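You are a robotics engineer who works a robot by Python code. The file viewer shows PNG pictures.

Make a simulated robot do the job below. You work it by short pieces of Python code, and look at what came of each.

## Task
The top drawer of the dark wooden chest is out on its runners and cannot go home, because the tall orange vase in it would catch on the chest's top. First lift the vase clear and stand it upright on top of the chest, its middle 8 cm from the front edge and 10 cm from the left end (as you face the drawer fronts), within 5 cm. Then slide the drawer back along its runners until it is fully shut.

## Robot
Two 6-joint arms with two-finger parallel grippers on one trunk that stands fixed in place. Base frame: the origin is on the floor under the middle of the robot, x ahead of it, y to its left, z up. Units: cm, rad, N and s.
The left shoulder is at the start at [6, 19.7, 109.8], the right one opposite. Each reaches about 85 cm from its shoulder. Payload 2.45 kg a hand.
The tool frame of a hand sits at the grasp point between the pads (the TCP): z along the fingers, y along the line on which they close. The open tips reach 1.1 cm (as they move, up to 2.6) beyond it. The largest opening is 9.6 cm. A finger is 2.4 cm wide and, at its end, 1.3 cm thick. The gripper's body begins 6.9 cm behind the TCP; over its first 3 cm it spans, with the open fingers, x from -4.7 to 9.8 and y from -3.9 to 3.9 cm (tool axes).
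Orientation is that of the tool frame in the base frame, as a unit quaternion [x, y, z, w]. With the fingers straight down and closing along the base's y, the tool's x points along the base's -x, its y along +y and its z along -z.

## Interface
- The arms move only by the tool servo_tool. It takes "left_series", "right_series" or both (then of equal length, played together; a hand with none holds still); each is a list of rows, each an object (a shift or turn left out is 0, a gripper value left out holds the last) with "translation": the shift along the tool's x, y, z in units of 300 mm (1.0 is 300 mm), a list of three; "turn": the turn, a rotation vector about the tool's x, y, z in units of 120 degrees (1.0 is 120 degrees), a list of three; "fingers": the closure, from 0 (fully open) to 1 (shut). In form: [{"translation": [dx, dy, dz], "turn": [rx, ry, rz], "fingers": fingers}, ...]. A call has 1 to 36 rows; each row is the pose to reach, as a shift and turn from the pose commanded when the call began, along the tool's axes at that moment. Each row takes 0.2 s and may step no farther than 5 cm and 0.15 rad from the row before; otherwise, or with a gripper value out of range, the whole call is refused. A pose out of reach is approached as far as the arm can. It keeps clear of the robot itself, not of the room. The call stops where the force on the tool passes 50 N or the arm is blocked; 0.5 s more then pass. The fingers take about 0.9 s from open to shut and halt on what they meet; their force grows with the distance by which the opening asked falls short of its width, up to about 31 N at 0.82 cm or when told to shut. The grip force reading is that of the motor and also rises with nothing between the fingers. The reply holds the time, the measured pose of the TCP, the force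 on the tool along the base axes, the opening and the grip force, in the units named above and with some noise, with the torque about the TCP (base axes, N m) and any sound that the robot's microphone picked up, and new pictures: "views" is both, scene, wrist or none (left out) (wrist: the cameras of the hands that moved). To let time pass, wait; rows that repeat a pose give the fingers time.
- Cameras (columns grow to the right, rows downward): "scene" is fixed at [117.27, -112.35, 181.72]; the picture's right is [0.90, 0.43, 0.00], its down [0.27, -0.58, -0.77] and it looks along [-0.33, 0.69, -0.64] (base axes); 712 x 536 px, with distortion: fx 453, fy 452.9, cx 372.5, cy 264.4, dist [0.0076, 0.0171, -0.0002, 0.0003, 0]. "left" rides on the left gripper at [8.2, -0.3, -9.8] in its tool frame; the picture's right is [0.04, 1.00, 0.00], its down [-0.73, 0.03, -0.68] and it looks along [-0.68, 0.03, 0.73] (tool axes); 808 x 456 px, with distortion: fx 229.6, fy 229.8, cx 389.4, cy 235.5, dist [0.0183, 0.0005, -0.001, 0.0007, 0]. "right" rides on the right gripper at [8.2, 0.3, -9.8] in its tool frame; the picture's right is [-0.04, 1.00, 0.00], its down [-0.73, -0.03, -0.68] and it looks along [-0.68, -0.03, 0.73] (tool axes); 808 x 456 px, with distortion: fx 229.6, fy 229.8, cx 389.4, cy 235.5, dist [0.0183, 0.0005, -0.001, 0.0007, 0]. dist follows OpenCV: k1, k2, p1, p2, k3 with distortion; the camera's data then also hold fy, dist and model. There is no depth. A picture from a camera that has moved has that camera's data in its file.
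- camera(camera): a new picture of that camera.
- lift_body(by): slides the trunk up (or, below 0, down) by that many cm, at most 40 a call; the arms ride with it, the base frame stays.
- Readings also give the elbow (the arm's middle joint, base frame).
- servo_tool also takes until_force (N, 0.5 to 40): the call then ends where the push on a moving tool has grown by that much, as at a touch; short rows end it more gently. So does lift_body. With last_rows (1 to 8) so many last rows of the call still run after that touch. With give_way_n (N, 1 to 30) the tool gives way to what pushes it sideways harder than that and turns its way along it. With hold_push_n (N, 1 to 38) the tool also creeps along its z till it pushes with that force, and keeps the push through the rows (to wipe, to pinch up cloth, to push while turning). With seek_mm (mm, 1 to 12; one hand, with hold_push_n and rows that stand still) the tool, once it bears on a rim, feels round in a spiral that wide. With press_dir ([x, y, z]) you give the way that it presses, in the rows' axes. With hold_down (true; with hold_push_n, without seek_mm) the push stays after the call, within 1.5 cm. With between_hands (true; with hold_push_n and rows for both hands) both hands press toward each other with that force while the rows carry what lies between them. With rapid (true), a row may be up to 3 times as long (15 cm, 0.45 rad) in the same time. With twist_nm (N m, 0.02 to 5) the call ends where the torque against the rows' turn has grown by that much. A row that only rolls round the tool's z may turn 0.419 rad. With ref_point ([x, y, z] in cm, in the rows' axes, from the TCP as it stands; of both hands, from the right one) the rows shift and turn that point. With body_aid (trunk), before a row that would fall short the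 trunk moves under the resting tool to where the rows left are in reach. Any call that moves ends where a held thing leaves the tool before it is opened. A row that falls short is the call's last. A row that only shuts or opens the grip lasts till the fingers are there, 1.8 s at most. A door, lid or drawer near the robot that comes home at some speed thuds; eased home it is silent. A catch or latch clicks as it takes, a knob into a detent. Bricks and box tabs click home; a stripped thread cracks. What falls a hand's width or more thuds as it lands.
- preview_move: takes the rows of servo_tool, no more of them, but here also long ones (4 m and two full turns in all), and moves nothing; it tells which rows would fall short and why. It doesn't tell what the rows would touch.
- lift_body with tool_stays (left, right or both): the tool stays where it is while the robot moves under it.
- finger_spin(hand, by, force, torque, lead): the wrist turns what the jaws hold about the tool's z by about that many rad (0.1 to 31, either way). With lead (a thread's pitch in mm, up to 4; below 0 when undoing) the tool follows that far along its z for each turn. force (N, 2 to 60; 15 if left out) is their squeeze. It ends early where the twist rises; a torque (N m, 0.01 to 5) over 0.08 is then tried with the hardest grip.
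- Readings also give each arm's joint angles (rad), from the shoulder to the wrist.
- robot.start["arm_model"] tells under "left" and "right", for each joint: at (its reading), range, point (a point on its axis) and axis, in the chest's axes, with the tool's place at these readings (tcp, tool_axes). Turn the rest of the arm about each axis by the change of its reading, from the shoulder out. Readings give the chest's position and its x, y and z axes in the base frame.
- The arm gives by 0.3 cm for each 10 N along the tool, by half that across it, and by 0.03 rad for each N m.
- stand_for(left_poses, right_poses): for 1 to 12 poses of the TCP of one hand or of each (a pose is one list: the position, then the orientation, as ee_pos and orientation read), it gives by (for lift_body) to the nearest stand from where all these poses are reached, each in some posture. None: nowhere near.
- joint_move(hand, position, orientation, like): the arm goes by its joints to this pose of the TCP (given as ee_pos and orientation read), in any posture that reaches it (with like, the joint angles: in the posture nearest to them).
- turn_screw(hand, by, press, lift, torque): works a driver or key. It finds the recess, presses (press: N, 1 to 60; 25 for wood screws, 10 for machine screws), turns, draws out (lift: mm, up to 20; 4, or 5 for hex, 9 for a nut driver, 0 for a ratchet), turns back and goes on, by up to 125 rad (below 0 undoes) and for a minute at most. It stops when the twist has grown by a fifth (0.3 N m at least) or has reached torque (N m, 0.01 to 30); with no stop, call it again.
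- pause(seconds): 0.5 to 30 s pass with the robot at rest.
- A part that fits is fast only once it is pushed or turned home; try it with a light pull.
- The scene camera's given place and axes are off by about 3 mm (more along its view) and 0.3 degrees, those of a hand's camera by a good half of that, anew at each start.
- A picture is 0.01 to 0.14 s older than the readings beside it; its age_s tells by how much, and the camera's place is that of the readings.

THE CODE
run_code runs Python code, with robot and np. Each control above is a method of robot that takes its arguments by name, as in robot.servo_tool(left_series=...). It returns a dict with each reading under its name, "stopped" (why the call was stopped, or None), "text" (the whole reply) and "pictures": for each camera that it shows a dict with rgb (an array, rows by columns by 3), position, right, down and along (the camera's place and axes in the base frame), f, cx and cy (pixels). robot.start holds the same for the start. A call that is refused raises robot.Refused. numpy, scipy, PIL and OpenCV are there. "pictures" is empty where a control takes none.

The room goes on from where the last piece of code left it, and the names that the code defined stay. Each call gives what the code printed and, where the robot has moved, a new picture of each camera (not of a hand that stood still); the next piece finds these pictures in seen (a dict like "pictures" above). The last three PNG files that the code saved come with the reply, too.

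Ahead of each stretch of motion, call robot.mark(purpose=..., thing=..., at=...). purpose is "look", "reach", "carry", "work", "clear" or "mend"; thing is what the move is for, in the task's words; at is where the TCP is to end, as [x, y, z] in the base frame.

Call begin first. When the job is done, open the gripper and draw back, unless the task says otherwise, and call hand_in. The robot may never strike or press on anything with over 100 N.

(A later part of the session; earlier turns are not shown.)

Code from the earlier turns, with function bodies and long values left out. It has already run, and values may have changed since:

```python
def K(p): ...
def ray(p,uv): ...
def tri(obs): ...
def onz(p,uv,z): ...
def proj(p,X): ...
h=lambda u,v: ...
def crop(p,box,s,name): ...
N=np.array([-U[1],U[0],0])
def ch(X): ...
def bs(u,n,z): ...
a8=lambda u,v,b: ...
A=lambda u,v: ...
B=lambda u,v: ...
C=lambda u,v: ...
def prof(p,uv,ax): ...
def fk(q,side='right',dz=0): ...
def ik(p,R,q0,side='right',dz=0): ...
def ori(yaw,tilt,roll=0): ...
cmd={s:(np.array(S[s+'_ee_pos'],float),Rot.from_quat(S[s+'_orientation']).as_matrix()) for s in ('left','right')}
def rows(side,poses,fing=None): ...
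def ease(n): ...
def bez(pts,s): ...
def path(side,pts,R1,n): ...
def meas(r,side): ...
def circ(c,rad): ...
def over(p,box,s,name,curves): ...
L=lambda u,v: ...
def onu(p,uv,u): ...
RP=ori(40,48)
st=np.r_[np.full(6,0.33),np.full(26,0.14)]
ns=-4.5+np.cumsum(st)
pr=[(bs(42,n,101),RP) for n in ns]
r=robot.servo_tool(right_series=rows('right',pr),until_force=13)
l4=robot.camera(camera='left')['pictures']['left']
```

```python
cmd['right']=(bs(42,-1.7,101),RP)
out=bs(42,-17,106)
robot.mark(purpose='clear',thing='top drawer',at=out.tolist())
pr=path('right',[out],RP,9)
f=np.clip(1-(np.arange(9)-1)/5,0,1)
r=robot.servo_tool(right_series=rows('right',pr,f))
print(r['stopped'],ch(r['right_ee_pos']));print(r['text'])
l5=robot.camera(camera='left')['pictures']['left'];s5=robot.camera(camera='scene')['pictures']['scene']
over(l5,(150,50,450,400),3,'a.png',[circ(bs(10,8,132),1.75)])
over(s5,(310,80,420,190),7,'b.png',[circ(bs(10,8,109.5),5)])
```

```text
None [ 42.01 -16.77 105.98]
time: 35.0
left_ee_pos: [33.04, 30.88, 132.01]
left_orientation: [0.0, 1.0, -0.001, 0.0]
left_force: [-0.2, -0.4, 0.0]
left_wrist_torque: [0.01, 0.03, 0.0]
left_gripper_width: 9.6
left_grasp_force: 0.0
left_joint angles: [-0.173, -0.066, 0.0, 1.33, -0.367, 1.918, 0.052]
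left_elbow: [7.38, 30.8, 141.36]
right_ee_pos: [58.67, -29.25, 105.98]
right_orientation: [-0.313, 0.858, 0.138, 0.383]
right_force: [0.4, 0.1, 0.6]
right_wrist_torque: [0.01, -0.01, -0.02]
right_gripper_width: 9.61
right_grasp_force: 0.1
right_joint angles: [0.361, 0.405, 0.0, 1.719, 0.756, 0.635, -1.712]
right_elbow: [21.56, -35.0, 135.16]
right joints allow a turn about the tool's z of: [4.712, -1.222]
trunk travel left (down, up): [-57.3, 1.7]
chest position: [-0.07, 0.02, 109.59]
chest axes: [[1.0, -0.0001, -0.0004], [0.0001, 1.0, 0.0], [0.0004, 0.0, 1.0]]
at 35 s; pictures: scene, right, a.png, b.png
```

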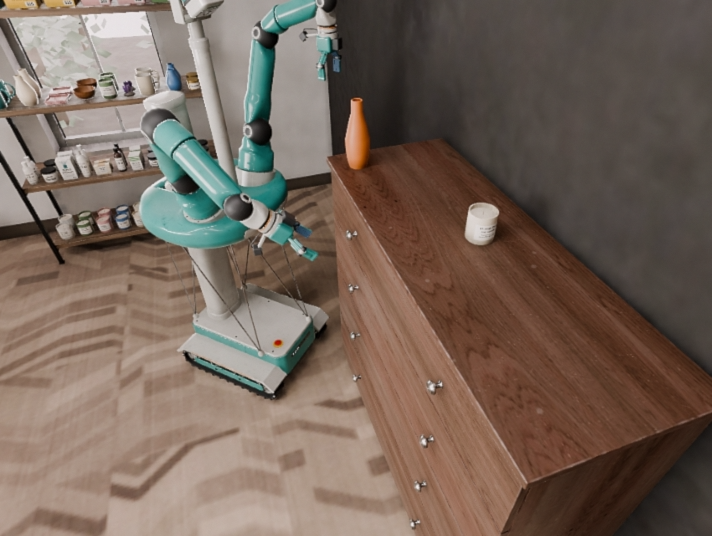

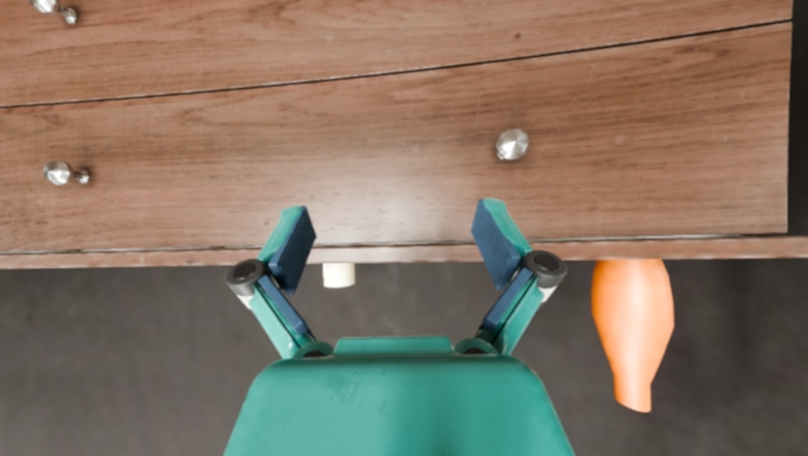

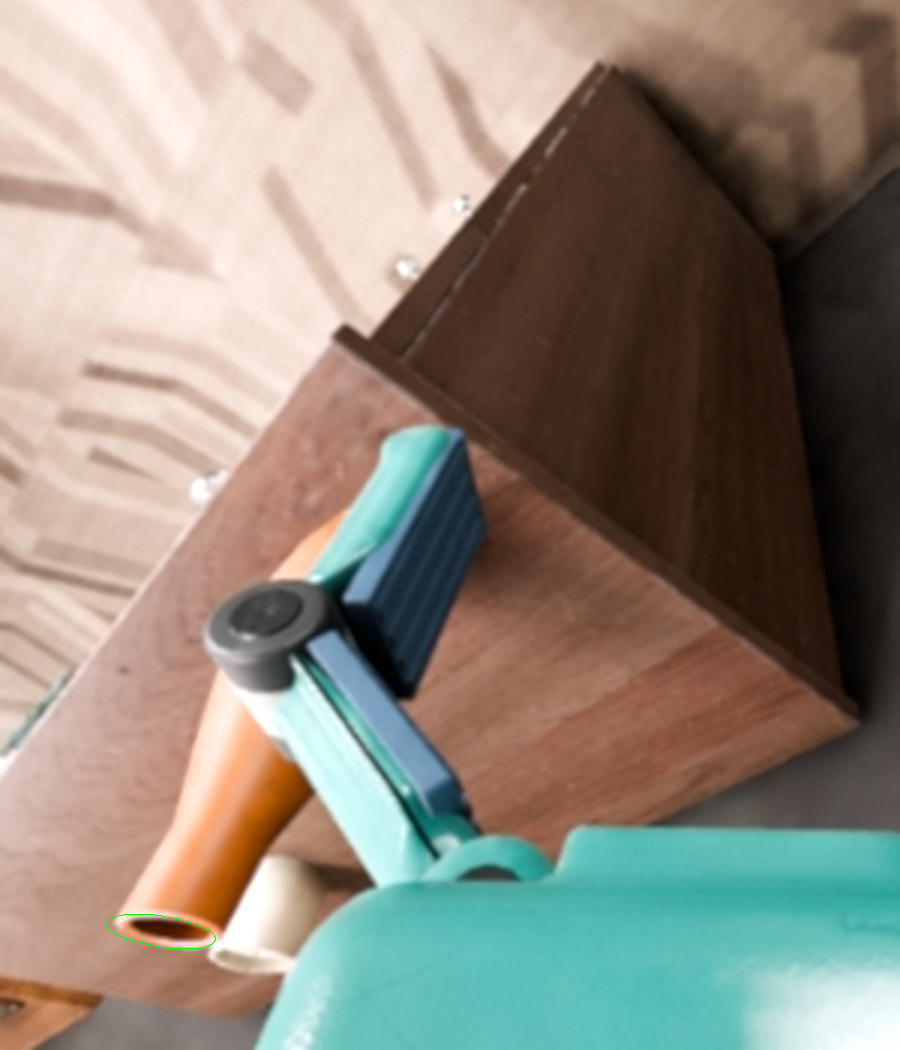

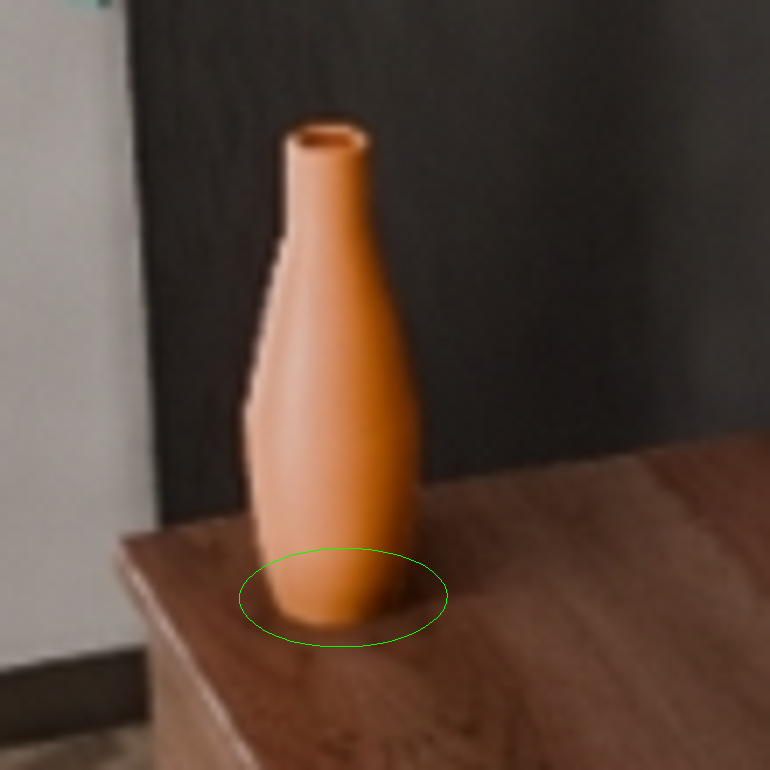

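Request:
hand_in()

```text
Handed in.
```

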